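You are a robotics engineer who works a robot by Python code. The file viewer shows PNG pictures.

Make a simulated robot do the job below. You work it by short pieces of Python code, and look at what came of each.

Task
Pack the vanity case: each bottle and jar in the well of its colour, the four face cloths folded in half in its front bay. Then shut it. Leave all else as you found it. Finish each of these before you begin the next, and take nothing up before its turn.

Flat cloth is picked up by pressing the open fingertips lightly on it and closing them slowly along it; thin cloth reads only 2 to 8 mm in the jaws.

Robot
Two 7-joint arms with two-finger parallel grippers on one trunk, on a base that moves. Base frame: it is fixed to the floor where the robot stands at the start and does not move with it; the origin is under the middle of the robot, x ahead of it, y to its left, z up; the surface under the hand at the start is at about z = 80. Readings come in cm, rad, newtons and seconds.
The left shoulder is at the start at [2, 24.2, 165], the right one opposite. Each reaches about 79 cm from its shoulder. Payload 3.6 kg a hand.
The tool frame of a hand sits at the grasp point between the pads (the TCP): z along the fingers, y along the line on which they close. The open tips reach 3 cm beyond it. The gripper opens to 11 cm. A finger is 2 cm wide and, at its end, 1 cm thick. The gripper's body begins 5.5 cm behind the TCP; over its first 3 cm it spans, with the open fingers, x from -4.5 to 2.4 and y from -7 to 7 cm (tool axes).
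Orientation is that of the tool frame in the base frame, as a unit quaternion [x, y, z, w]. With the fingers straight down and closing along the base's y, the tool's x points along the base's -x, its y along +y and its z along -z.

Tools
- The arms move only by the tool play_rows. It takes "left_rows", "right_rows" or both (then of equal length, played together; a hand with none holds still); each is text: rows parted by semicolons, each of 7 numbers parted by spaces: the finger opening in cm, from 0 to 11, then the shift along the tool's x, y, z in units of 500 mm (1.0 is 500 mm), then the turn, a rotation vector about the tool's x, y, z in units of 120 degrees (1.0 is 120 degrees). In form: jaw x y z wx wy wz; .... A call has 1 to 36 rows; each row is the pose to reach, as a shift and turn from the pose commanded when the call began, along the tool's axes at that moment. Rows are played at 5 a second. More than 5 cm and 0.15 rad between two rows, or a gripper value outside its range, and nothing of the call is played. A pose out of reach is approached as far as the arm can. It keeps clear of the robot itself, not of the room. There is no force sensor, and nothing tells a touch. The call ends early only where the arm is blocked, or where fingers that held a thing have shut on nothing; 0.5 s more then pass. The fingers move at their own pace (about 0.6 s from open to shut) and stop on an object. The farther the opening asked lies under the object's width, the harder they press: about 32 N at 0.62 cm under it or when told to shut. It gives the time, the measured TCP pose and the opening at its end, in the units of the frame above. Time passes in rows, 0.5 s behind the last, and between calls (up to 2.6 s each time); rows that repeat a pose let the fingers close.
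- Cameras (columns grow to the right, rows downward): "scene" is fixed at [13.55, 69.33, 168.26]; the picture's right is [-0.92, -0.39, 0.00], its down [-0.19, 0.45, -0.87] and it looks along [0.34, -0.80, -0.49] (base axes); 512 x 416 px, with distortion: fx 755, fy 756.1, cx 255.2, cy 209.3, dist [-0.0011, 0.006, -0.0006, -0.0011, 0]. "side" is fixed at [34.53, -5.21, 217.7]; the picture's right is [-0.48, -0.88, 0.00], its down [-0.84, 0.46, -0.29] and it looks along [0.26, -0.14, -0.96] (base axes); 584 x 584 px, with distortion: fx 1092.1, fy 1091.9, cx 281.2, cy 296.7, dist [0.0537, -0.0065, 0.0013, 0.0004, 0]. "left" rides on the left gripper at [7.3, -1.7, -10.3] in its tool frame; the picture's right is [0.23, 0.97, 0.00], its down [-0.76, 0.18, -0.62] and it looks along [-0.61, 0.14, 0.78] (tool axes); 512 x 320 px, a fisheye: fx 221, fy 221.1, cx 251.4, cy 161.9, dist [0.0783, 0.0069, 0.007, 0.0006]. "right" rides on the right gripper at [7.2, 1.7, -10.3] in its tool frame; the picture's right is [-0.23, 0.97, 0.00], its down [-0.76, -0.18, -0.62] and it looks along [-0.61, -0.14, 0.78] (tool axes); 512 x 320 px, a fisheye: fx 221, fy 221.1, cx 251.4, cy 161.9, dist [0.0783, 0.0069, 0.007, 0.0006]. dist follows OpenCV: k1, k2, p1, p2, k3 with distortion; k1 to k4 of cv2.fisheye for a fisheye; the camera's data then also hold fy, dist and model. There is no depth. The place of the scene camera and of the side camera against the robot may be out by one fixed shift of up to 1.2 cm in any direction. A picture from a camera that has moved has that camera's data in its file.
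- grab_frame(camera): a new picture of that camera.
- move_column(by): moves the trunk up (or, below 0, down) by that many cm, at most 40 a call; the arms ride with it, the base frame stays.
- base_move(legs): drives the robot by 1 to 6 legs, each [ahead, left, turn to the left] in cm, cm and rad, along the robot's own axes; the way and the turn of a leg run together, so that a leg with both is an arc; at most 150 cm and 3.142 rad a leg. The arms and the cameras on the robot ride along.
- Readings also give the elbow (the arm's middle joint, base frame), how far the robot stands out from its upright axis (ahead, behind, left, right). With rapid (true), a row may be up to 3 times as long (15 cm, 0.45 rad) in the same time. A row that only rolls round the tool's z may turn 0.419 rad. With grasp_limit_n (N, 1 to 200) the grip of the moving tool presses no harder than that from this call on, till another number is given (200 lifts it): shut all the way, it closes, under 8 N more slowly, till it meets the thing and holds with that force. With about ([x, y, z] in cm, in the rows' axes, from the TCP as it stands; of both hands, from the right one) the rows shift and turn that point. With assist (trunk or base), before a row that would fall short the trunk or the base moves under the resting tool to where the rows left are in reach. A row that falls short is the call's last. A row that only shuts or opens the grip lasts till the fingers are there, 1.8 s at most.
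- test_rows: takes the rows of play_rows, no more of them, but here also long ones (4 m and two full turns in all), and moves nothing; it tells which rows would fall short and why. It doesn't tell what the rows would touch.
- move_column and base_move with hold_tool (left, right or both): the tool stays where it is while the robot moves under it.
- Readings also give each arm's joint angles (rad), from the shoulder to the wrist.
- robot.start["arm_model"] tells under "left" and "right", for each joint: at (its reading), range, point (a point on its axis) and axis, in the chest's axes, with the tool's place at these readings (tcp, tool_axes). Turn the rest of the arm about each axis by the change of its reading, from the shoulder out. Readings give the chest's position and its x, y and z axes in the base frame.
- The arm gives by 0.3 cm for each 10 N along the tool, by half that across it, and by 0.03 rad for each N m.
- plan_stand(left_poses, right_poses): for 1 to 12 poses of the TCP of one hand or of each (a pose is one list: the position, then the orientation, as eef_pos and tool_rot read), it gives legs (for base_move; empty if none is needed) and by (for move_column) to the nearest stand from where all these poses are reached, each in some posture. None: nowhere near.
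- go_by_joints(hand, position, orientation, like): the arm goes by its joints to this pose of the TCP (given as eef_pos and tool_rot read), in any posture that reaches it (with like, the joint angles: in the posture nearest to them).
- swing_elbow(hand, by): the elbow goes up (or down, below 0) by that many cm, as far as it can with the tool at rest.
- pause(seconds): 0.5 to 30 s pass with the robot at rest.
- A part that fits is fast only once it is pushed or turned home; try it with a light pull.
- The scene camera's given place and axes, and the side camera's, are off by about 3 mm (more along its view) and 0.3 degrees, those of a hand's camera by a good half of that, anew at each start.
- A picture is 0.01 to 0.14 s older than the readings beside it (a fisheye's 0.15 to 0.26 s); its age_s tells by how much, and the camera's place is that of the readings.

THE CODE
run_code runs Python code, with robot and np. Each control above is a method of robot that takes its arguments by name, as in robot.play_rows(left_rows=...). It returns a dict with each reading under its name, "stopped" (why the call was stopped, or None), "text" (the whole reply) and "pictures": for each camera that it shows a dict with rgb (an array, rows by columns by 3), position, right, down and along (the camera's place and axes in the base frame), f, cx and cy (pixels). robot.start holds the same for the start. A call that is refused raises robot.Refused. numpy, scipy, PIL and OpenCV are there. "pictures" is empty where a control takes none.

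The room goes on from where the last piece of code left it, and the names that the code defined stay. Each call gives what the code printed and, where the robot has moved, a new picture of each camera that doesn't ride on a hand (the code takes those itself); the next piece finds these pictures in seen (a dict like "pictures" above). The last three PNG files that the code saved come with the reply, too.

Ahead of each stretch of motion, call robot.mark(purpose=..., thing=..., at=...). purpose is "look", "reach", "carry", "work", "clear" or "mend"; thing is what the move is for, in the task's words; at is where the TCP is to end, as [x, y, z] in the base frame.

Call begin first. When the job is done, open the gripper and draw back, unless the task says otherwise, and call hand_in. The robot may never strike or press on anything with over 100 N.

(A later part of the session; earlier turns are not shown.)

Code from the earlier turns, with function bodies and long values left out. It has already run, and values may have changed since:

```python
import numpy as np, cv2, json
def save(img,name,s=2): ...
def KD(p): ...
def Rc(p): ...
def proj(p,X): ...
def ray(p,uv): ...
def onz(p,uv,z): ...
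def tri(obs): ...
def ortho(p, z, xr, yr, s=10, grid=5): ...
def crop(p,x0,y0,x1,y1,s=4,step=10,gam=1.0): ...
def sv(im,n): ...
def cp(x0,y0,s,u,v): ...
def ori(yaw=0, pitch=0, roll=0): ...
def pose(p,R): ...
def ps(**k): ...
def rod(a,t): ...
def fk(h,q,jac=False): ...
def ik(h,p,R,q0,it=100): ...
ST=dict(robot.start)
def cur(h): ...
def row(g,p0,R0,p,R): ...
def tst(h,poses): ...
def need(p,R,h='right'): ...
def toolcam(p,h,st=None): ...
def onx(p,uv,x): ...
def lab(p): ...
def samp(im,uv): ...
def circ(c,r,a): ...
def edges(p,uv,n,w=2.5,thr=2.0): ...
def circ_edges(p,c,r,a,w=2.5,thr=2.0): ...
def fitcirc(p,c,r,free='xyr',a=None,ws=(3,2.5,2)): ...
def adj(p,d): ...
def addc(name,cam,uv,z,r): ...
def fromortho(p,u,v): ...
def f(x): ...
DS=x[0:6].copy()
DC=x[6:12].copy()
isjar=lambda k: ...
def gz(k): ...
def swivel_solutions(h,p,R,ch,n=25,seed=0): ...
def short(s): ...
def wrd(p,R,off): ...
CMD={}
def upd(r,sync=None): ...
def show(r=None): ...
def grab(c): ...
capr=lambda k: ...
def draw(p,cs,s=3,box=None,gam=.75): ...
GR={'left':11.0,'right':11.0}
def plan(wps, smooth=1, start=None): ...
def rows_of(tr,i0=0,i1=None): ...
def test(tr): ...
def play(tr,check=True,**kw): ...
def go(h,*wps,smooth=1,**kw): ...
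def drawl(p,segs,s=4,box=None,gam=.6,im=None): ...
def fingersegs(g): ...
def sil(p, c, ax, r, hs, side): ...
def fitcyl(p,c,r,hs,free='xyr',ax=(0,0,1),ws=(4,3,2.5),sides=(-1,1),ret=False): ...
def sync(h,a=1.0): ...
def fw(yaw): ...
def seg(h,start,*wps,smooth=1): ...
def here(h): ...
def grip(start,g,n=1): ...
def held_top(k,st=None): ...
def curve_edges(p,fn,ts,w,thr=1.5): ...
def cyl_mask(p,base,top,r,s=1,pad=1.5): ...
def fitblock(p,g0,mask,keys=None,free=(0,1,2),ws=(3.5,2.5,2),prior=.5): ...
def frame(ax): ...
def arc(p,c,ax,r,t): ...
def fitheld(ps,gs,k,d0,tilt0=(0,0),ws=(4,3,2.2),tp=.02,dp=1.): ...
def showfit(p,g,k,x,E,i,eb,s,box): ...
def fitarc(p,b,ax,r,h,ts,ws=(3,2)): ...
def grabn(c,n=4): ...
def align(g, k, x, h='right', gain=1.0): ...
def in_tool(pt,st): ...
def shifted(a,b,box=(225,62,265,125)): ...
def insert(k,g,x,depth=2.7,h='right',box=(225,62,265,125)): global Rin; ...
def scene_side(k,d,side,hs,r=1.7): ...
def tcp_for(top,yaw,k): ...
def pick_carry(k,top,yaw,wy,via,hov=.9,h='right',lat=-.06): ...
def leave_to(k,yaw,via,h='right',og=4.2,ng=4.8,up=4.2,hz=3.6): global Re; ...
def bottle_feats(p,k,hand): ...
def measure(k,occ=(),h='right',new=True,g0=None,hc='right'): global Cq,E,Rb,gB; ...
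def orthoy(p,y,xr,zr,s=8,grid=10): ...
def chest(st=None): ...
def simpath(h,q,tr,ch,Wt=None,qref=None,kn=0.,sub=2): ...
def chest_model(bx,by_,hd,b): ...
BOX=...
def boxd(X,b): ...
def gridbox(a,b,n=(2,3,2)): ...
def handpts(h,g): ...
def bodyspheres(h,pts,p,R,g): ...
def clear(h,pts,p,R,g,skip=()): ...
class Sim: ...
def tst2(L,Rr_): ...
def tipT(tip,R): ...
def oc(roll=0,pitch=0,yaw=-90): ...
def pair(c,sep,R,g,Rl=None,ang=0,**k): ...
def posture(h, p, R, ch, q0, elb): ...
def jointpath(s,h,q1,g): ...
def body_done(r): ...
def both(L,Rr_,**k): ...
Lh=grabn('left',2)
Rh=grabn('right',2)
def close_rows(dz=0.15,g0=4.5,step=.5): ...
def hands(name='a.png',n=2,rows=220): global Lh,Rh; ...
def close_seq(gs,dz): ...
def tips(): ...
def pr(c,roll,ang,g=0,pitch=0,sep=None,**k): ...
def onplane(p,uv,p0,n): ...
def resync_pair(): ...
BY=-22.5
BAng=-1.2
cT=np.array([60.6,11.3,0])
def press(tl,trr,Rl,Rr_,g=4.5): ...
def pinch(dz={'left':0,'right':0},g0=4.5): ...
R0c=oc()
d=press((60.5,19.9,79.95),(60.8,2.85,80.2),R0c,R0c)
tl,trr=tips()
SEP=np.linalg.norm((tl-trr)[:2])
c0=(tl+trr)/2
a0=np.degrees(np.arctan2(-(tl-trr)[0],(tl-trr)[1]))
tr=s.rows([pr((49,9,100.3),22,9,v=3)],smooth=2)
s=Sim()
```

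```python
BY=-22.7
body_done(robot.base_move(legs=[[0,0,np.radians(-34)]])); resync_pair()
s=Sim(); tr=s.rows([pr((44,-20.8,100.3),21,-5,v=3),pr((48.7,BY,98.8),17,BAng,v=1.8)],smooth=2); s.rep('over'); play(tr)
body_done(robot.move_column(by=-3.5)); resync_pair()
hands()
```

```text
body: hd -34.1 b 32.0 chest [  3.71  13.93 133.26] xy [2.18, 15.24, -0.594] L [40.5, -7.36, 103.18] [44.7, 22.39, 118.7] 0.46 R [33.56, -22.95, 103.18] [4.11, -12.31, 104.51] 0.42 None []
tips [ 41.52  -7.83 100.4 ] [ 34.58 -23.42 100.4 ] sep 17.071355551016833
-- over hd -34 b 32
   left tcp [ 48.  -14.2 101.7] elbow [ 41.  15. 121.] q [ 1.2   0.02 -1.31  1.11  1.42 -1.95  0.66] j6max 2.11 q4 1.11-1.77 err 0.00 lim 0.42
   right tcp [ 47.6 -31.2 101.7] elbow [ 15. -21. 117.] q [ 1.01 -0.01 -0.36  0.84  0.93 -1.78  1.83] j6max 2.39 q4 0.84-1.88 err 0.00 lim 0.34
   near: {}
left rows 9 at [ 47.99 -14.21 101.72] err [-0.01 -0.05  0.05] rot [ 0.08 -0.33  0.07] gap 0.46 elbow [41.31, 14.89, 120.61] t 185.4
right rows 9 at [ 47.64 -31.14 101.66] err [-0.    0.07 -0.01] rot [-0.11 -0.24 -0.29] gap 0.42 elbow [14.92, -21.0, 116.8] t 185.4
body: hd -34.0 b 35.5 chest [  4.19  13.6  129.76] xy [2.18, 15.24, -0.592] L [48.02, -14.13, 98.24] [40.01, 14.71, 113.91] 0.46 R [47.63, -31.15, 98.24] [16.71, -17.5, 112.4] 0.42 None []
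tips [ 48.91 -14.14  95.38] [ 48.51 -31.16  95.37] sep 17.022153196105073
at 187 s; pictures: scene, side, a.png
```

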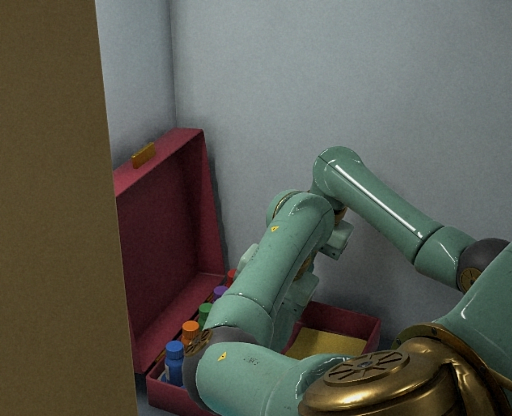

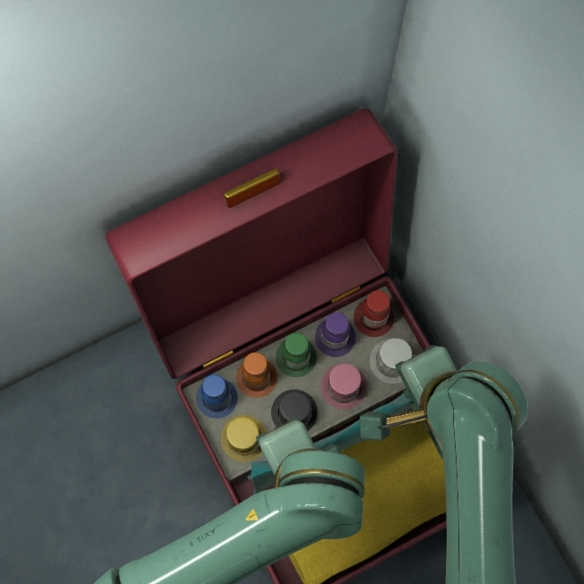

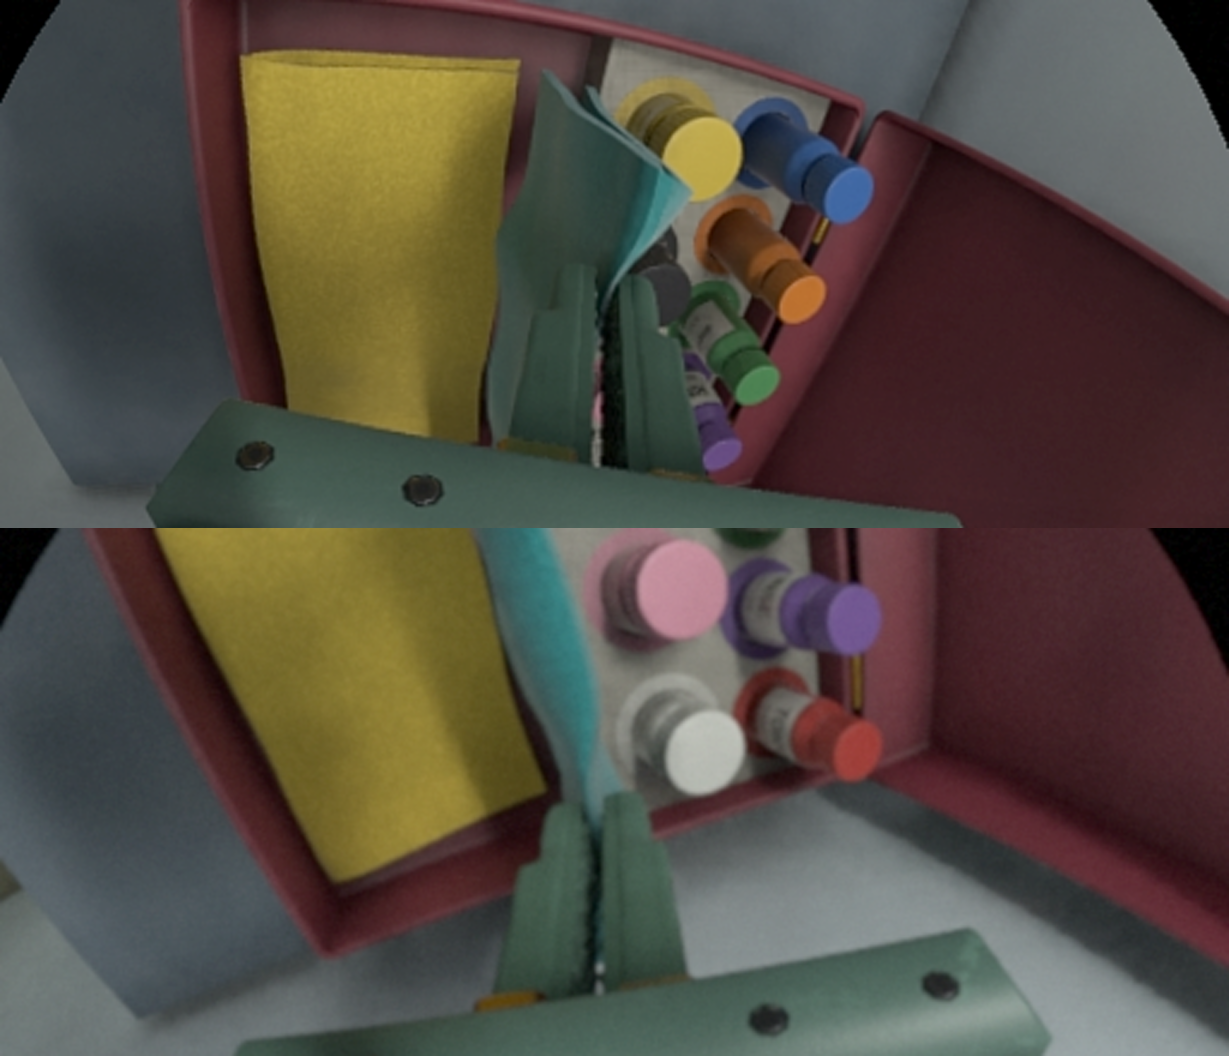

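```python
import inspect
print(tips(), SEP, BY, BAng)
print([m for m in dir(Sim) if not m.startswith('__')])
print(BOX)
```

```text
[array([ 48.91, -14.14,  95.38]), array([ 48.51, -31.16,  95.37])] 17.052639091941163 -22.7 -1.2
['body', 'ch', 'rep', 'reset', 'rows', 'run', 'step']
body (s, hd=None, b=None, xy=None, hold=())
ch (s)
rep (s, name='', th=2.5)
reset (s)
rows (s, wps, smooth=1)
run (s, tr)
step (s, h, t)
{'rwall': ((-100, -80, 0), (100, -40, 250)), 'bwall': ((76.8, -80, 0), (120, 100, 250)), 'lwall': ((21, 56.3, 0), (100, 120, 250)), 'table': ((16.5, -40, 77), (77, 57, 80)), 'cfront': ((34.7, -38.3, 80), (35.6, -7.8, 86.3)), 'cleft': ((35, -8.9, 80), (65.8, -7.7, 86.4)), 'cright': ((35, -38.5, 80), (65.8, -37.2, 86.4)), 'block': ((51.3, -38, 80), (65.8, -8, 83.8)), 'jars': ((53.3, -35.5, 80), (57.6, -10.4, 88)), 'bottles': ((59.5, -36, 80), (63.5, -10.1, 90.8)), 'lidL': ((66, -8.9, 86), (75, -8.1, 116)), 'lidR': ((66, -38.6, 86), (75, -37.5, 116)), 'lidT': ((68.5, -38.6, 115), (75, -8.1, 119)), 'lidB': ((71.5, -38.6, 86), (76, -8.1, 116))}
at 187 s; pictures: none, as the robot has not moved
```

```python
ps=adj(grabn('side'),DS); pc=adj(grabn('scene'),DC)
sv(ps['rgb'],'a.png'); sv(pc['rgb'],'b.png')
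dz=0.8
s=Sim()
wp=[pr((48.7,BY,92.3+dz),16,BAng,v=1.5),pr((44.8,BY,88.4+dz),12,BAng,v=1.7),pr((41.6,BY,85.0+dz),12,BAng,v=1.5),pr((40.0,BY,83.6+dz),12,BAng,v=1.0)]
tr=s.rows(wp); s.rep('lay'); print(test(tr))
```

```text
-- lay hd -34 b 36
   left tcp [ 39.6 -14.2  87.3] elbow [ 35.  15. 109.] q [ 0.9  -0.1  -1.21  1.07  1.11 -1.87  0.64] j6max 2.08 q4 1.07-1.13 err 0.00 lim 0.30
   right tcp [ 39.2 -31.2  87.3] elbow [ 11. -16. 105.] q [ 0.67 -0.1   0.02  1.09  0.59 -1.83  1.61] j6max 1.84 q4 0.84-1.09 err 0.00 lim 0.23
   near: {'r:hand/cfront': 2.1, 'l:hand/cfront': 2.5}
every row is in reach
at 189 s; pictures: scene, side, a.png, b.png
```

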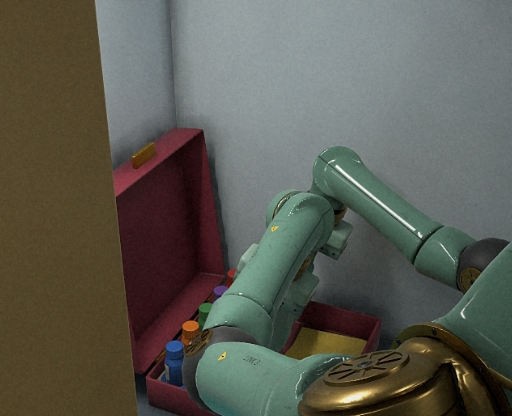

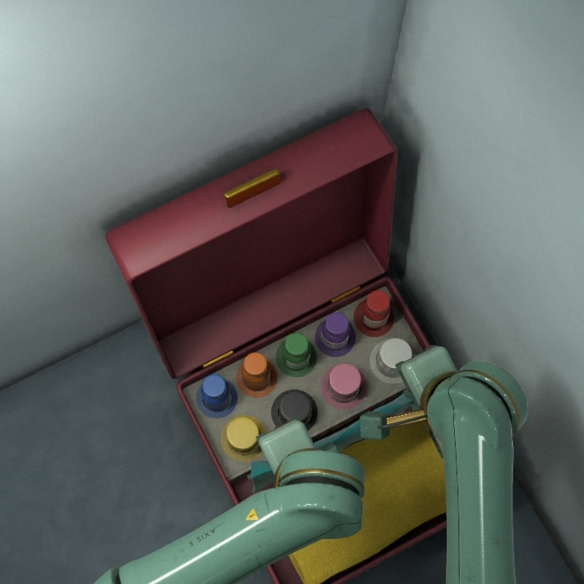

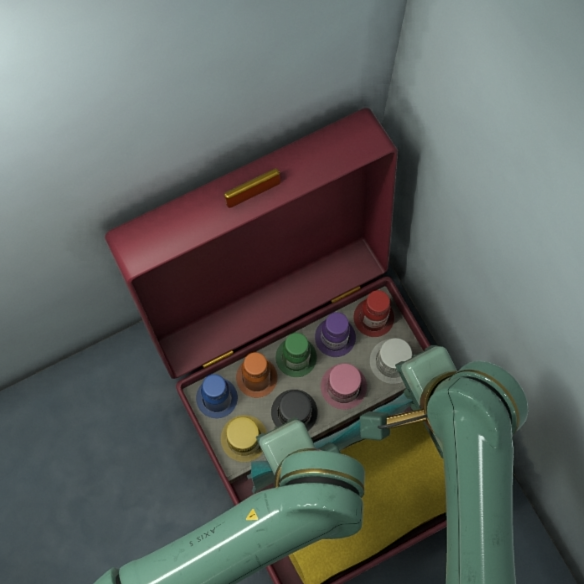

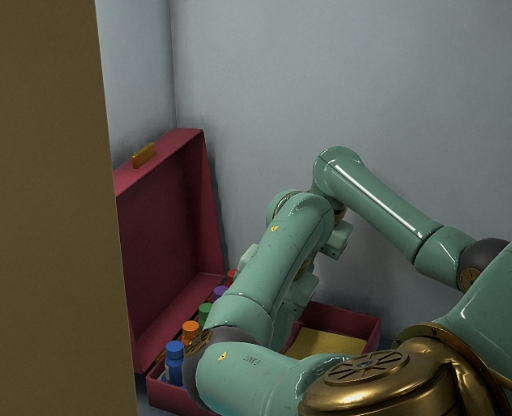

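```python
robot.mark(purpose='carry',thing='teal face cloth, laid folded in the front bay',at=[39.6,-22.7,87.3])
tr['left'].append(tr['left'][-1]) if False else None
r=play(tr)
print(r['stopped'], tips(), GR)
hands()
```

```text
left rows 11 at [ 39.46 -14.25  87.3 ] err [-0.09 -0.09 -0.03] rot [-0.22  0.15  0.2 ] gap 0.46 elbow [35.32, 14.61, 109.1] t 191.8
right rows 11 at [ 39.23 -31.25  87.24] err [ 0.03 -0.04 -0.09] rot [ 0.07  0.23 -0.18] gap 0.42 elbow [10.69, -15.89, 105.39] t 191.8
None [array([ 40.18, -14.18,  84.4 ]), array([ 39.82, -31.22,  84.4 ])] {'left': np.float64(0.0), 'right': np.float64(0.0)}
at 192 s; pictures: scene, side, a.png
```

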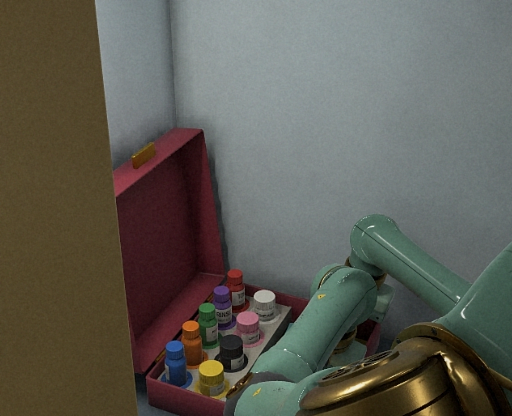

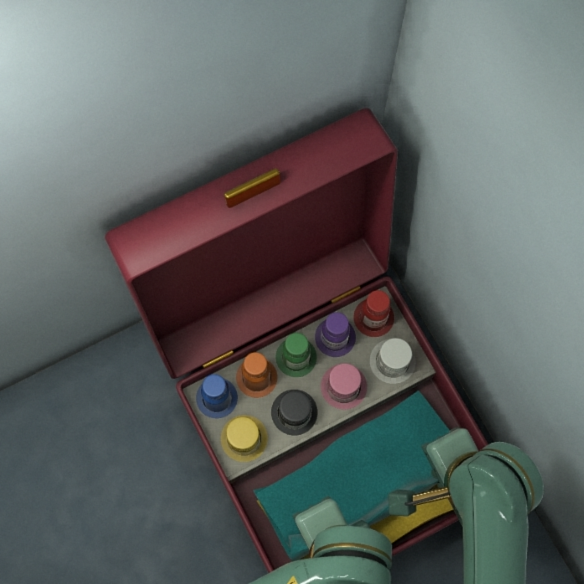

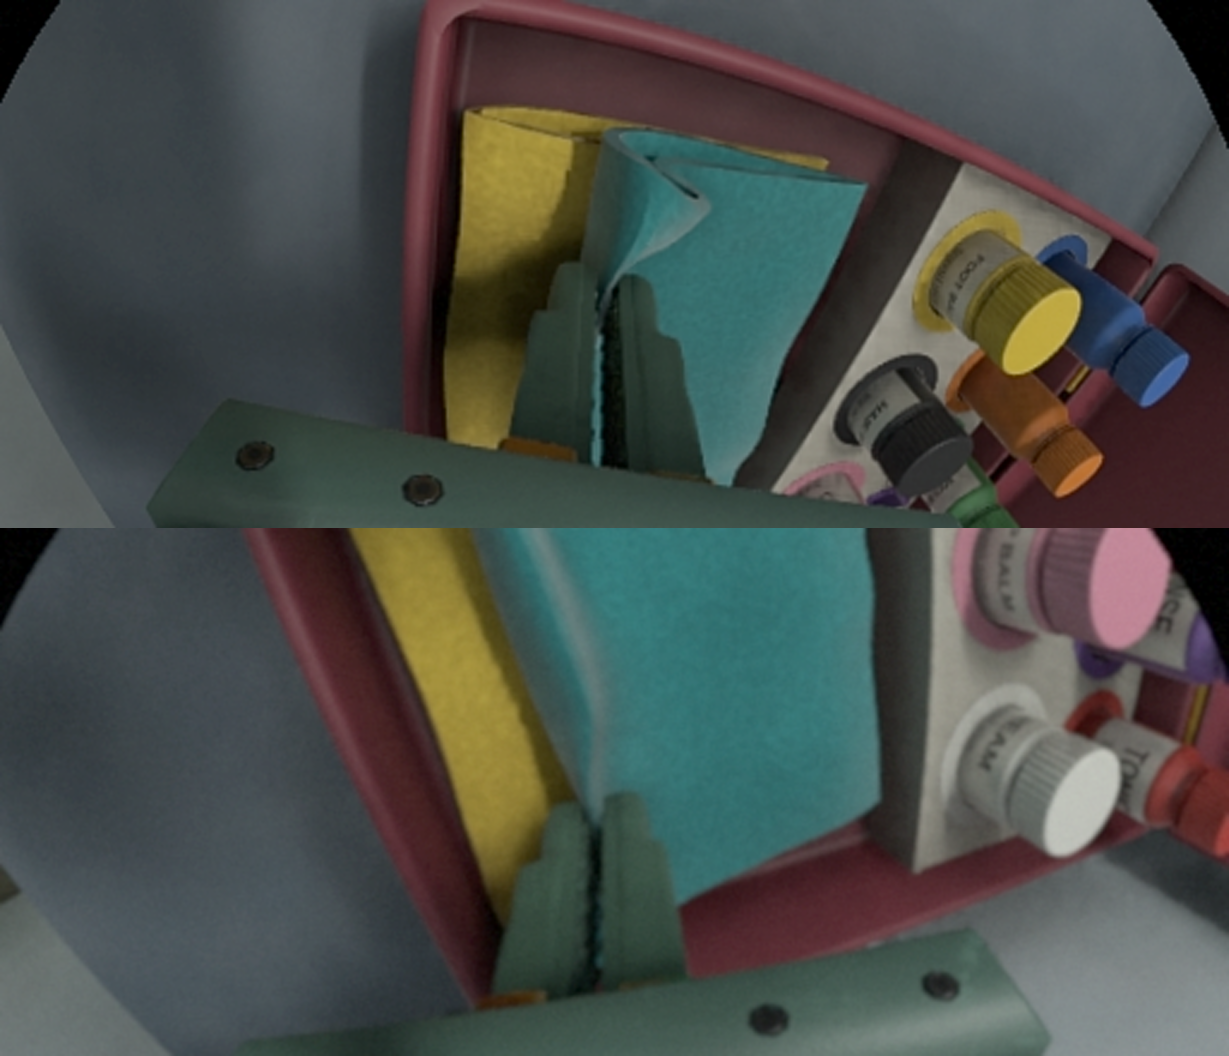

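```python
print(onz(Lh,(705/2.4,205/2.4),85.5), onz(Lh,(865/2.4,183/2.4),82.2), onz(Lh,(612/2.4,135/2.4),82.8))
s=Sim()
wp=[pr((38.75,BY,84.05),14.5,BAng,n=3),pr((38.75,BY,84.05),14.5,BAng,n=1)]
tr=s.rows(wp,smooth=0); s.rep('taut')
r=play(tr)
print(r['stopped'], tips(), GR)
hands()
```

```text
[ 41.76 -10.59  85.5 ] [49.08 -9.69 82.2 ] [39.82 -9.9  82.8 ]
-- taut hd -34 b 36
   left tcp [ 38.2 -14.2  87. ] elbow [ 35.  15. 109.] q [ 0.87 -0.11 -1.23  1.1   1.06 -1.89  0.7 ] j6max 1.89 q4 1.08-1.10 err 0.00 lim 0.29
   right tcp [ 37.8 -31.2  87. ] elbow [  9. -15. 104.] q [ 0.59 -0.1   0.04  1.2   0.6  -1.82  1.57] j6max 1.83 q4 1.13-1.20 err 0.00 lim 0.29
   near: {'r:hand/cfront': 0.7, 'l:hand/cfront': 1.0}
left rows 4 at [ 38.1  -14.3   86.98] err [-0.08 -0.14  0.03] rot [-0.1   0.44  0.12] gap 0.46 elbow [34.6, 14.61, 108.6] t 192.8
right rows 4 at [ 37.75 -31.27  86.88] err [-0.07 -0.06 -0.07] rot [-0.23  0.12 -0.22] gap 0.42 elbow [8.91, -15.1, 103.79] t 192.8
None [array([ 38.93, -14.18,  84.05]), array([ 38.57, -31.22,  84.05])] {'left': np.float64(0.0), 'right': np.float64(0.0)}
at 193 s; pictures: scene, side, a.png
```

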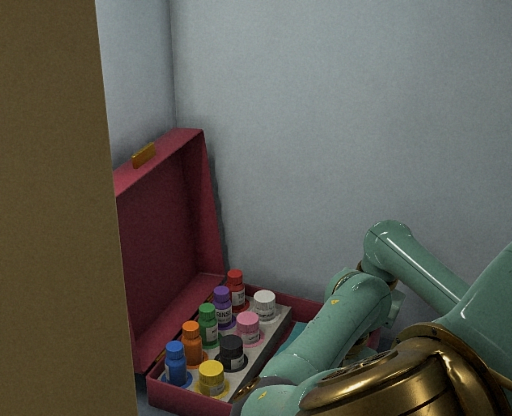

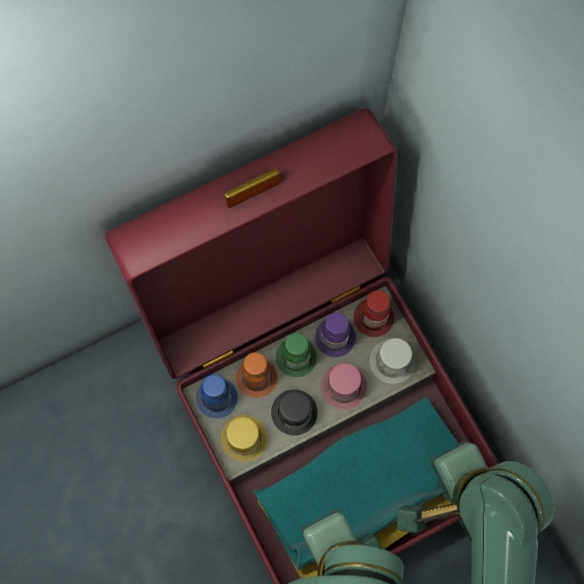

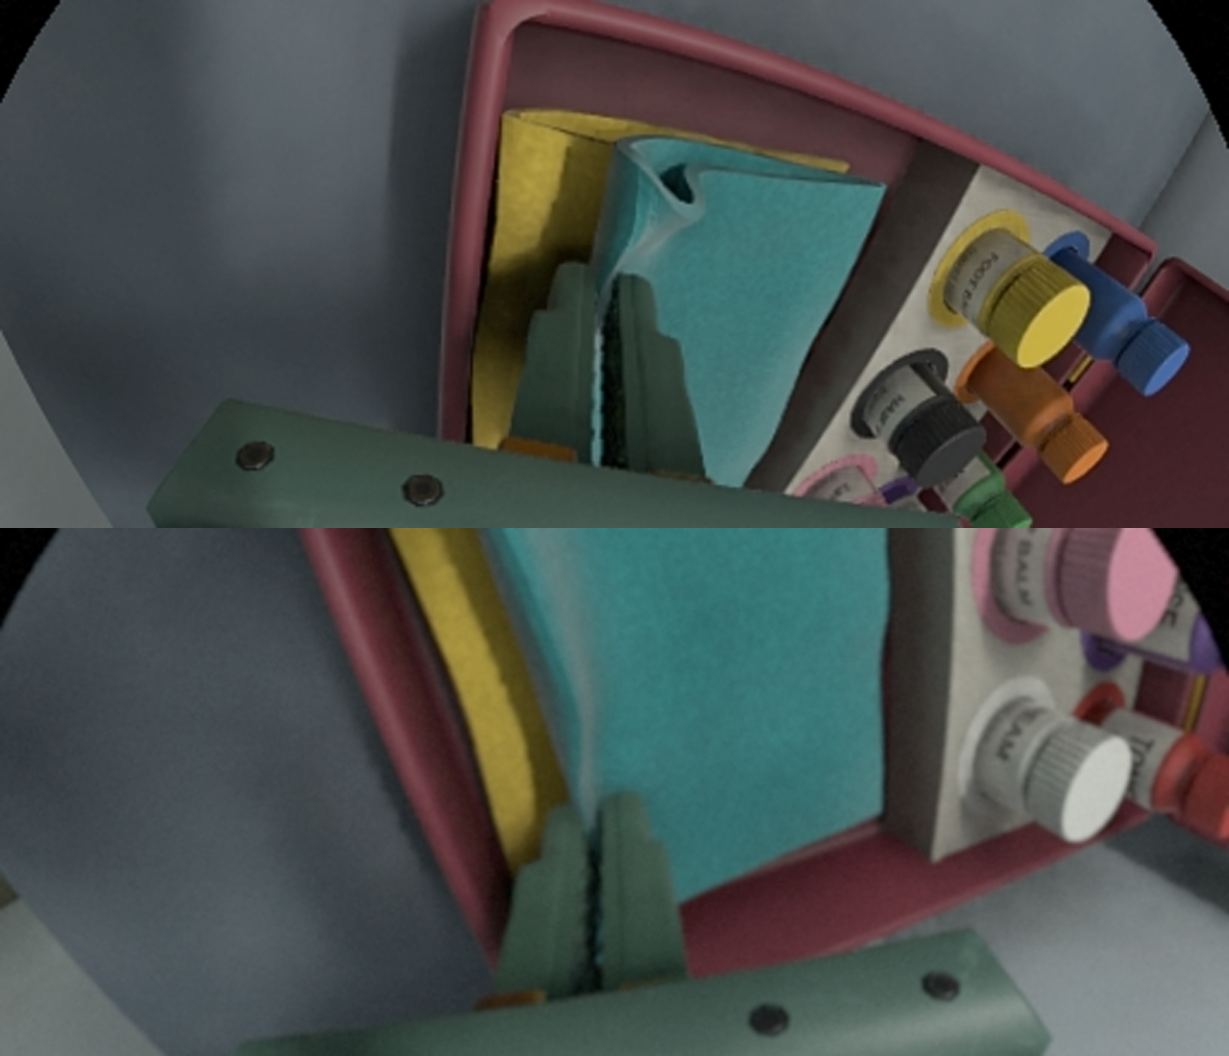

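```python
x0,z0=38.75,84.05
s=Sim()
wp=[pr((x0+0.6,BY,z0),12,-1.6,g=1.9,n=2),pr((x0+0.6,BY,z0+0.1),12,-1.6,g=1.9,n=1),pr((x0+0.2,BY,z0+4),12,-1.6,g=2,v=1.6),pr((39,BY+2,93.5),14,-1.6,g=3,v=3)]
tr=s.rows(wp,smooth=0); s.rep('rel')
robot.mark(purpose='clear',thing='teal face cloth',at=[38.3,-20.7,96.4])
r=play(tr)
print(r['stopped'], tips(), GR)
hands()
```

```text
-- rel hd -34 b 36
   left tcp [ 38.5 -12.2  96.4] elbow [ 37.  16. 110.] q [ 0.91 -0.02 -1.11  1.44  1.39 -2.36  0.98] j6max 2.36 q4 1.08-1.44 err 0.00 lim 0.29
   right tcp [ 38.  -29.2  96.4] elbow [ 12. -12. 106.] q [ 0.64 -0.27  0.15  1.46  0.64 -2.26  1.75] j6max 2.26 q4 1.13-1.46 err 0.00 lim 0.14
   near: {'r:hand/cfront': 0.4, 'l:hand/cfront': 0.9}
left rows 8 at [ 38.52 -12.32  96.42] err [ 0.01 -0.16  0.01] rot [-0.32  0.36  0.25] gap 3.04 elbow [37.6, 16.31, 109.68] t 194.8
right rows 8 at [ 37.96 -29.31  96.28] err [-0.08 -0.11 -0.13] rot [ 0.05 -0.13 -0.19] gap 3.0 elbow [11.32, -12.82, 105.0] t 194.8
None [array([ 39.24, -12.18,  93.5 ]), array([ 38.76, -29.22,  93.5 ])] {'left': np.float64(3.0), 'right': np.float64(3.0)}
at 195 s; pictures: scene, side, a.png
```

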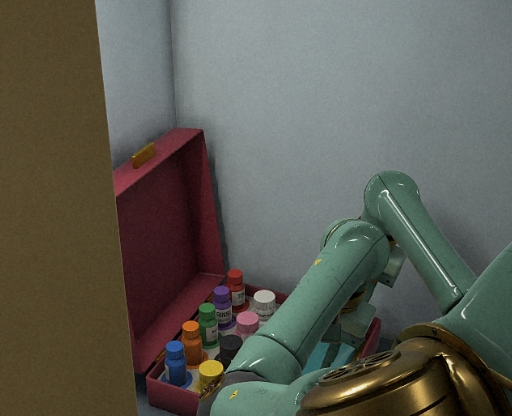

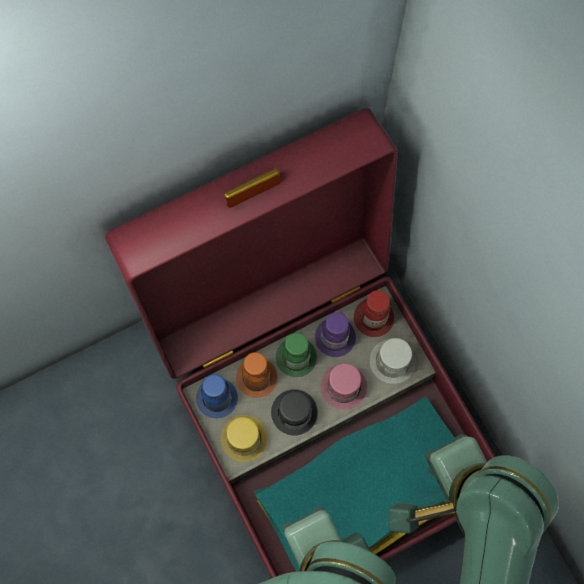

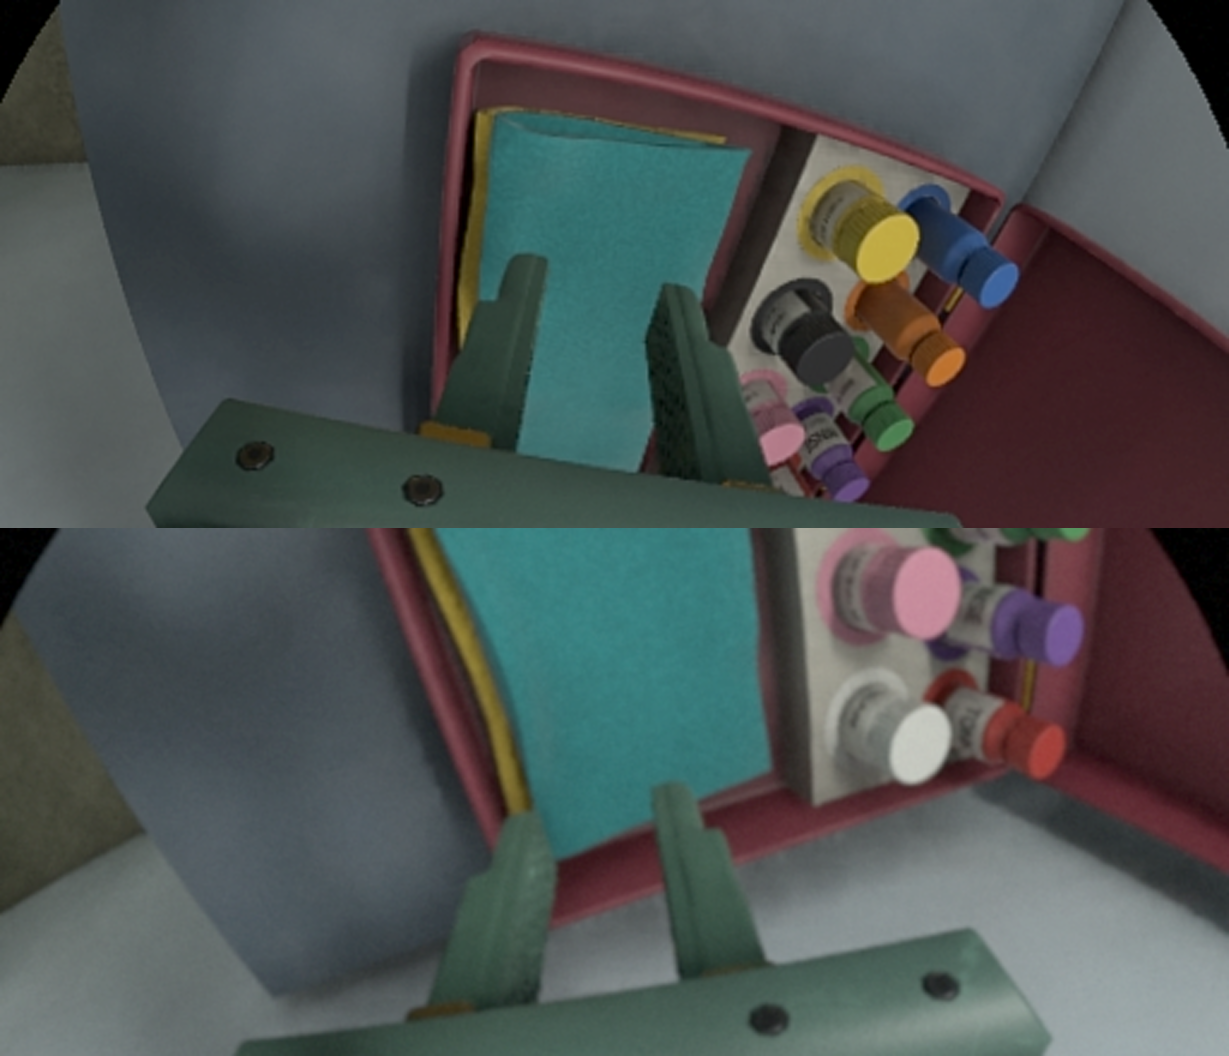

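```python
s=Sim(); print({k:(type(v).__name__) for k,v in s.__dict__.items()})
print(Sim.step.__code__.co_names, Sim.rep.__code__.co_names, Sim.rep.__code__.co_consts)
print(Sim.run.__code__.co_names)
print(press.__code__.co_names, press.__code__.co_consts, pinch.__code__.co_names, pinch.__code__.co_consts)
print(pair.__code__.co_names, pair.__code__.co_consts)
print(pr((33.2,41.6,82),0,90,g=4.5))
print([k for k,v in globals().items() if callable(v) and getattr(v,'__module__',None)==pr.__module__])
for hd in (30,38,45,52):
    s=Sim()
    s.rows([pr((38,-12,95),10,0,g=4.5,v=4)])
    s.body(hd=hd); s.rep('piv')
    s.reset() if False else None
    s.rows([pr((33.2,41.6,88),0,90,g=4.5,v=4),pr((33.2,41.6,80),0,90,g=4.5,v=3)]); s.rep('pick %d'%hd)
```

```text
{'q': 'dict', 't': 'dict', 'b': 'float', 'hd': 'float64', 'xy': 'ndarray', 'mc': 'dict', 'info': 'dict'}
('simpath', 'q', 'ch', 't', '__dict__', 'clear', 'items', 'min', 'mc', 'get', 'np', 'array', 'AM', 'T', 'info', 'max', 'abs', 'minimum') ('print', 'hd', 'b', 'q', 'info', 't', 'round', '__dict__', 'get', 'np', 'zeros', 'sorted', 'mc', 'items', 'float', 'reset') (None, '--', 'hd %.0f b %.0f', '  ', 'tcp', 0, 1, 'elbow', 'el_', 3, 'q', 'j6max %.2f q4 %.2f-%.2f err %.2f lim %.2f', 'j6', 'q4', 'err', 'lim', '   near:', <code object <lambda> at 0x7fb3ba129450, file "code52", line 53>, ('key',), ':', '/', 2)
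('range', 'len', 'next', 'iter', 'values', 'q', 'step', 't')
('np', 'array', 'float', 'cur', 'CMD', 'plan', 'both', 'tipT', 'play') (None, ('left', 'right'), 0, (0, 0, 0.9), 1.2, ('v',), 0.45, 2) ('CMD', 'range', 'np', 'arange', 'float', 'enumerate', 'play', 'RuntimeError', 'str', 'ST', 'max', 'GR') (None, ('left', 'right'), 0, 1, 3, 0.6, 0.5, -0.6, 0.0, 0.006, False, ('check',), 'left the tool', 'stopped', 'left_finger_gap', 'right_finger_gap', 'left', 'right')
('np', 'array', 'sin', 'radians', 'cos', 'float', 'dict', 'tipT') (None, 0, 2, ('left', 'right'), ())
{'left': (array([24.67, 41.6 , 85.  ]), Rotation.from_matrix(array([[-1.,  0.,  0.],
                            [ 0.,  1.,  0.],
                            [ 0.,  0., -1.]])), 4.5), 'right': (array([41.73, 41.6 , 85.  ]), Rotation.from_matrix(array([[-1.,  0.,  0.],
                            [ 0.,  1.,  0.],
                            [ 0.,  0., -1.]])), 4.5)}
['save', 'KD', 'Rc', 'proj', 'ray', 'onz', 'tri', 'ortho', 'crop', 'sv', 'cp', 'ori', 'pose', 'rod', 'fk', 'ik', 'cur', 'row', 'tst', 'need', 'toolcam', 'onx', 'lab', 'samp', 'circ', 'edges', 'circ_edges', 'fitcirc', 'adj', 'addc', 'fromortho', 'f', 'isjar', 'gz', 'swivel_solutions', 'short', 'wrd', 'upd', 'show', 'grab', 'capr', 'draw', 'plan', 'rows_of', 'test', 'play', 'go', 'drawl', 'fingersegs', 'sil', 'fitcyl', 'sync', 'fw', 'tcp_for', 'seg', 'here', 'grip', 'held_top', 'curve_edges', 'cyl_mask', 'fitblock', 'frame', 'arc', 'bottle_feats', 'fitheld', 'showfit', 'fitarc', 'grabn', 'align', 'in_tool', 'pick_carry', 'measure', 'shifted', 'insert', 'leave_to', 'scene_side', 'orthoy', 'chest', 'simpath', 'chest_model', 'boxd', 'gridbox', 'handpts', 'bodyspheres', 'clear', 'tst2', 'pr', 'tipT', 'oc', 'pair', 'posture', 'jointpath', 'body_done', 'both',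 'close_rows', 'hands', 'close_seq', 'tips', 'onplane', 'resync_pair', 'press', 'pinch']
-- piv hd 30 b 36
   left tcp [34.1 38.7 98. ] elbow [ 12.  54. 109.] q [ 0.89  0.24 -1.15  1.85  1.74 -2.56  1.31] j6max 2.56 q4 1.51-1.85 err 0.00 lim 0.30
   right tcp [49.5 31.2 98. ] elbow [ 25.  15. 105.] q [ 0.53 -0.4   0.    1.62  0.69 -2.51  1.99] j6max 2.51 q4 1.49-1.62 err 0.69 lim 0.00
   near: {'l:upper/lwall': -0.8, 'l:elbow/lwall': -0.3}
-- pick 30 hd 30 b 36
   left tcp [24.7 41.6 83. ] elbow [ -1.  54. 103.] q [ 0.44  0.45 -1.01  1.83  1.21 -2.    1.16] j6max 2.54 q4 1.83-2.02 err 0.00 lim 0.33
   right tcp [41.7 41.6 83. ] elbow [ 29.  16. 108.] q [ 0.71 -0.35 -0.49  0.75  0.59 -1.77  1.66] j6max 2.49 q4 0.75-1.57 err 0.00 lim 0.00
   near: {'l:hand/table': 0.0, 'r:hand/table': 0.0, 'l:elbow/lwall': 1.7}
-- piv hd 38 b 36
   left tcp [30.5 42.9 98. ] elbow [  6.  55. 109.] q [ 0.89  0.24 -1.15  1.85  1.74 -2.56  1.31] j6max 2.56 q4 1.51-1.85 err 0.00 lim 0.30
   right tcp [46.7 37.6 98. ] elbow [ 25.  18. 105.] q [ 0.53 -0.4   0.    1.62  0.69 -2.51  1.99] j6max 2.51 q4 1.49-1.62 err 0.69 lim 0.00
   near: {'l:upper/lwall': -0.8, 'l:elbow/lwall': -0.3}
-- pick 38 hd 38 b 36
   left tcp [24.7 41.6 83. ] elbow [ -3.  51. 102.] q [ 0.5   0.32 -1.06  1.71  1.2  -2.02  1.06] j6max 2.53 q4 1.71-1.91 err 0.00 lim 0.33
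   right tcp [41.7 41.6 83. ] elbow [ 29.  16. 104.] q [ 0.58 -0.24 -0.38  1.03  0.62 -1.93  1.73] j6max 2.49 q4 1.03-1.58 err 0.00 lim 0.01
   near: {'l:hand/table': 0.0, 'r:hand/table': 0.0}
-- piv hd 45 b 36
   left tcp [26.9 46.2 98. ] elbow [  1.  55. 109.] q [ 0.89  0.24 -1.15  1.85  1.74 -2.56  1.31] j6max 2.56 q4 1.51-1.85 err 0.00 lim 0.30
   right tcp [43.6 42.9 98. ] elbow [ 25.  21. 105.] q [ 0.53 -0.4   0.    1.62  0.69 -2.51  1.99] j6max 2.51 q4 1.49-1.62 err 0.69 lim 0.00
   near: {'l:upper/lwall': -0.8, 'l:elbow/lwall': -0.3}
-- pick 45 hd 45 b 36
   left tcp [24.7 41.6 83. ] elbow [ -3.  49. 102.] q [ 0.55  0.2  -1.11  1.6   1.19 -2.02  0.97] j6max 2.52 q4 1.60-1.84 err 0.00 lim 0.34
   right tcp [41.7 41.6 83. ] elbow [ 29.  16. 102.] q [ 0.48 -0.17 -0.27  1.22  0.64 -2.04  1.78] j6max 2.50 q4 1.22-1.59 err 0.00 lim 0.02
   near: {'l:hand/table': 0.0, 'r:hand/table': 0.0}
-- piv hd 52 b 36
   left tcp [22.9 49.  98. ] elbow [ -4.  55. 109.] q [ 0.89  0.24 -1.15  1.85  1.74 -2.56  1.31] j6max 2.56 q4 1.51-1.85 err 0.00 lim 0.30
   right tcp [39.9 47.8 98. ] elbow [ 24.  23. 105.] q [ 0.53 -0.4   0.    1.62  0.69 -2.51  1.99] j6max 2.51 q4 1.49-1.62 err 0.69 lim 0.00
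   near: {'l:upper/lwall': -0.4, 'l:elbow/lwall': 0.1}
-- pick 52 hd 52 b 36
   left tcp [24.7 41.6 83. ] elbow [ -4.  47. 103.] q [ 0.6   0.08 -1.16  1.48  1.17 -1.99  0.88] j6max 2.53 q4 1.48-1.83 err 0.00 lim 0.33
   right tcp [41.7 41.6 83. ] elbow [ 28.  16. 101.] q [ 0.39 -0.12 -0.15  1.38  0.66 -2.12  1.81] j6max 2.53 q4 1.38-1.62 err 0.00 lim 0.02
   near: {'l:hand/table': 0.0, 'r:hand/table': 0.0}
at 195 s; pictures: none, as the robot has not moved
```

```python
s=Sim(); print(s.xy,s.hd,s.b)
def rotp(c,d,xy):
    a=np.radians(d); v=np.array(c[:2])-xy[:2]
    return (xy[0]+v[0]*np.cos(a)-v[1]*np.sin(a), xy[1]+v[0]*np.sin(a)+v[1]*np.cos(a))+tuple(c[2:])
SEP=17.0
for HD in (42,48,54):
    print('=========',HD)
    s=Sim(); h0=s.hd; d=HD-h0
    c=rotp((33.2,41.6,89.5),-d,s.xy); print(np.round(c,1),90-d)
    s.rows([pr(c,3,90-d,g=4.5,v=3.5)]); s.rep('in')
    s.body(hd=HD); s.rep('piv',4)
    s.rows([pr((33.2,41.6,80),0,90,g=4.5,v=3)]); s.rep('pick')
    s.rows([pr((33.2,41.6,88),6,90,v=2),pr((34,41,99),20,90,v=3)]); s.rep('lift')
    s.body(hd=h0); s.rep('piv back',4)
    s.rows([pr((44,-20.8,99.3),21,0,v=3),pr((48.7,BY,98.8),17,BAng,v=2),pr((48.7,BY,94),16,BAng,v=2)]); s.rep('over')
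```

```text
[ 2.1  14.93] -34.021392264401754 35.5
========= 42
[35.5 -8.8 89.5] 13.978607735598246
-- in hd -34 b 36
   left tcp [33.3 -0.6 92.5] elbow [ 38.  27. 105.] q [ 0.69  0.27 -1.13  1.89  1.6  -2.43  1.45] j6max 2.46 q4 1.50-1.89 err 0.00 lim 0.41
   right tcp [ 37.4 -17.1  92.5] elbow [ 11.  -6. 104.] q [ 0.49 -0.37 -0.1   1.46  0.64 -2.41  1.81] j6max 2.41 q4 1.46-1.48 err 0.00 lim 0.03
   near: {}
-- piv hd 42 b 36
   left tcp [24.7 41.4 92.5] elbow [ -1.  53. 105.] q [ 0.69  0.27 -1.13  1.89  1.6  -2.43  1.45] j6max 2.43 q4 1.89-1.89 err 0.00 lim 0.43
   right tcp [41.7 41.4 92.5] elbow [ 25.  18. 104.] q [ 0.49 -0.37 -0.1   1.46  0.64 -2.41  1.81] j6max 2.41 q4 1.46-1.46 err 0.00 lim 0.03
   near: {'l:upper/lwall': 1.6, 'l:elbow/lwall': 2.1, 'r:hand/cleft': 2.9, 'r:hand/cfront': 3.6}
-- pick hd 42 b 36
   left tcp [24.7 41.6 83. ] elbow [ -3.  50. 102.] q [ 0.54  0.25 -1.1   1.65  1.2  -2.01  1.02] j6max 2.39 q4 1.65-1.86 err 0.00 lim 0.47
   right tcp [41.7 41.6 83. ] elbow [ 28.  16. 103.] q [ 0.51 -0.23 -0.26  1.14  0.57 -1.99  1.72] j6max 2.36 q4 1.14-1.43 err 0.00 lim 0.05
   near: {'l:hand/table': 0.0, 'r:hand/table': 0.0}
-- lift hd 42 b 36
   left tcp [ 25.5  40.  101.8] elbow [  9.  57. 117.] q [ 1.23  0.17 -1.53  1.99  2.12 -2.68  2.12] j6max 2.69 q4 1.68-1.99 err 0.00 lim 0.18
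   right tcp [ 42.5  40.  101.8] elbow [ 24.  18. 104.] q [ 0.46 -0.4  -0.01  1.86  0.96 -2.68  1.9 ] j6max 2.68 q4 1.19-1.86 err 1.01 lim 0.00
   near: {'l:hand/table': 0.9, 'r:hand/table': 0.9, 'l:elbow/lwall': 2.5}
-- piv back hd -34 b 36
   left tcp [ 32.1  -1.7 101.8] elbow [ 45.  19. 117.] q [ 1.23  0.17 -1.53  1.99  2.12 -2.68  2.12] j6max 2.68 q4 1.99-1.99 err 0.00 lim 0.19
   right tcp [ 36.2 -18.2 101.8] elbow [ 11.  -5. 104.] q [ 0.46 -0.4  -0.03  1.86  0.99 -2.69  1.93] j6max 2.69 q4 1.86-1.86 err 0.24 lim 0.00
   near: {'l:upper/lwall': -2.4, 'l:elbow/lwall': -1.9, 'l:fore/lwall': 3.6}
-- over hd -34 b 36
   left tcp [ 48.1 -14.2  96.9] elbow [ 38.  14. 112.] q [ 1.   -0.06 -0.97  1.11  1.16 -2.12  0.58] j6max 2.85 q4 1.11-1.95 err 0.00 lim 0.01
   right tcp [ 47.7 -31.2  96.9] elbow [ 16. -19. 113.] q [ 0.98 -0.1  -0.15  0.84  0.73 -1.81  1.75] j6max 2.65 q4 0.84-1.82 err 0.00 lim 0.03
   near: {}
========= 48
[ 32.8 -12.2  89.5] 7.978607735598246
-- in hd -34 b 36
   left tcp [31.5 -3.8 92.5] elbow [ 37.  24. 105.] q [ 0.72  0.17 -1.15  1.79  1.56 -2.43  1.36] j6max 2.44 q4 1.49-1.79 err 0.00 lim 0.40
   right tcp [ 33.8 -20.6  92.5] elbow [  9.  -6. 103.] q [ 0.44 -0.35 -0.01  1.59  0.66 -2.48  1.82] j6max 2.48 q4 1.48-1.59 err 0.00 lim 0.05
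   near: {}
-- piv hd 48 b 36
   left tcp [24.7 41.4 92.5] elbow [ -2.  51. 105.] q [ 0.72  0.17 -1.15  1.79  1.56 -2.43  1.36] j6max 2.43 q4 1.79-1.79 err 0.00 lim 0.44
   right tcp [41.7 41.4 92.5] elbow [ 24.  19. 103.] q [ 0.44 -0.35 -0.01  1.59  0.66 -2.48  1.82] j6max 2.48 q4 1.59-1.59 err 0.00 lim 0.05
   near: {'r:hand/cleft': 2.9, 'r:hand/cfront': 3.0, 'l:upper/lwall': 3.6}
-- pick hd 48 b 36
   left tcp [24.7 41.6 83. ] elbow [ -3.  48. 103.] q [ 0.58  0.15 -1.15  1.55  1.19 -2.    0.94] j6max 2.38 q4 1.55-1.77 err 0.00 lim 0.48
   right tcp [41.7 41.6 83. ] elbow [ 28.  16. 102.] q [ 0.43 -0.18 -0.17  1.29  0.59 -2.07  1.75] j6max 2.43 q4 1.29-1.56 err 0.00 lim 0.08
   near: {'l:hand/table': 0.0, 'r:hand/table': 0.0}
-- lift hd 48 b 36
   left tcp [ 25.5  40.  101.8] elbow [  7.  55. 116.] q [ 1.2   0.07 -1.51  1.9   2.08 -2.69  2.02] j6max 2.70 q4 1.58-1.90 err 0.00 lim 0.16
   right tcp [ 42.5  40.  101.8] elbow [ 23.  20. 103.] q [ 0.44 -0.4   0.11  1.97  0.98 -2.77  1.91] j6max 2.77 q4 1.33-1.97 err 1.28 lim 0.00
   near: {'l:hand/table': 0.9, 'r:hand/table': 0.9}
-- piv back hd -34 b 36
   left tcp [ 30.1  -4.8 101.8] elbow [ 43.  16. 116.] q [ 1.2   0.07 -1.51  1.9   2.08 -2.69  2.02] j6max 2.69 q4 1.90-1.90 err 0.00 lim 0.17
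   right tcp [ 32.5 -21.6 101.8] elbow [ 10.  -5. 103.] q [ 0.43 -0.4   0.08  1.97  1.04 -2.8   1.97] j6max 2.80 q4 1.97-1.97 err 0.50 lim 0.00
   near: {'l:upper/lwall': -0.7, 'l:elbow/lwall': -0.2}
-- over hd -34 b 36
   left tcp [ 48.1 -14.2  96.9] elbow [ 39.  14. 112.] q [ 1.01 -0.06 -0.98  1.11  1.17 -2.11  0.58] j6max 2.83 q4 1.11-1.87 err 0.00 lim 0.03
   right tcp [ 47.7 -31.2  96.9] elbow [ 16. -19. 113.] q [ 0.98 -0.1  -0.16  0.84  0.74 -1.81  1.76] j6max 2.75 q4 0.84-1.92 err 0.00 lim 0.03
   near: {}
========= 54
[ 29.8 -15.2  89.5] 1.9786077355982457
-- in hd -34 b 36
   left tcp [29.4 -6.7 92.5] elbow [ 36.  21. 105.] q [ 0.73  0.06 -1.18  1.7   1.52 -2.41  1.26] j6max 2.42 q4 1.48-1.70 err 0.00 lim 0.39
   right tcp [ 30.  -23.7  92.5] elbow [  8.  -6. 102.] q [ 0.39 -0.34  0.09  1.71  0.68 -2.55  1.83] j6max 2.55 q4 1.50-1.71 err 0.00 lim 0.06
   near: {}
-- piv hd 54 b 36
   left tcp [24.7 41.4 92.5] elbow [ -2.  49. 105.] q [ 0.73  0.06 -1.18  1.7   1.52 -2.41  1.26] j6max 2.41 q4 1.70-1.70 err 0.00 lim 0.46
   right tcp [41.7 41.4 92.5] elbow [ 23.  20. 102.] q [ 0.39 -0.34  0.09  1.71  0.68 -2.55  1.83] j6max 2.55 q4 1.71-1.71 err 0.00 lim 0.06
   near: {'r:hand/cleft': 2.9, 'r:hand/cfront': 3.0}
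-- pick hd 54 b 36
   left tcp [24.7 41.6 83. ] elbow [ -4.  46. 103.] q [ 0.62  0.06 -1.19  1.45  1.18 -1.97  0.86] j6max 2.36 q4 1.45-1.67 err 0.00 lim 0.46
   right tcp [41.7 41.6 83. ] elbow [ 27.  17. 101.] q [ 0.36 -0.15 -0.07  1.42  0.62 -2.13  1.77] j6max 2.50 q4 1.42-1.68 err 0.00 lim 0.09
   near: {'l:hand/table': 0.0, 'r:hand/table': 0.0}
-- lift hd 54 b 36
   left tcp [ 25.5  40.  101.8] elbow [  5.  53. 115.] q [ 1.17 -0.03 -1.49  1.82  2.03 -2.71  1.92] j6max 2.72 q4 1.48-1.82 err 0.00 lim 0.14
   right tcp [ 42.5  40.  101.8] elbow [ 22.  22. 103.] q [ 0.43 -0.4   0.24  2.07  1.01 -2.86  1.92] j6max 2.86 q4 1.46-2.07 err 1.95 lim 0.00
   near: {'l:hand/table': 0.9, 'r:hand/table': 0.9}
-- piv back hd -34 b 36
   left tcp [ 27.9  -7.6 101.8] elbow [ 40.  14. 115.] q [ 1.17 -0.03 -1.49  1.82  2.03 -2.71  1.92] j6max 2.71 q4 1.82-1.82 err 0.00 lim 0.15
   right tcp [ 28.5 -24.6 101.8] elbow [  9.  -5. 103.] q [ 0.42 -0.4   0.23  2.07  1.05 -2.86  1.96] j6max 2.86 q4 2.07-2.07 err 1.22 lim 0.00
   near: {'l:upper/lwall': 1.4, 'l:elbow/lwall': 1.9}
-- over hd -34 b 36
   left tcp [ 48.1 -14.2  96.9] elbow [ 39.  14. 113.] q [ 1.02 -0.05 -0.99  1.11  1.18 -2.11  0.58] j6max 2.81 q4 1.11-1.80 err 0.00 lim 0.05
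   right tcp [ 47.7 -31.2  96.9] elbow [ 16. -19. 113.] q [ 0.98 -0.1  -0.16  0.84  0.74 -1.81  1.76] j6max 2.84 q4 0.84-2.02 err 0.00 lim 0.01
   near: {}
at 195 s; pictures: none, as the robot has not moved
```

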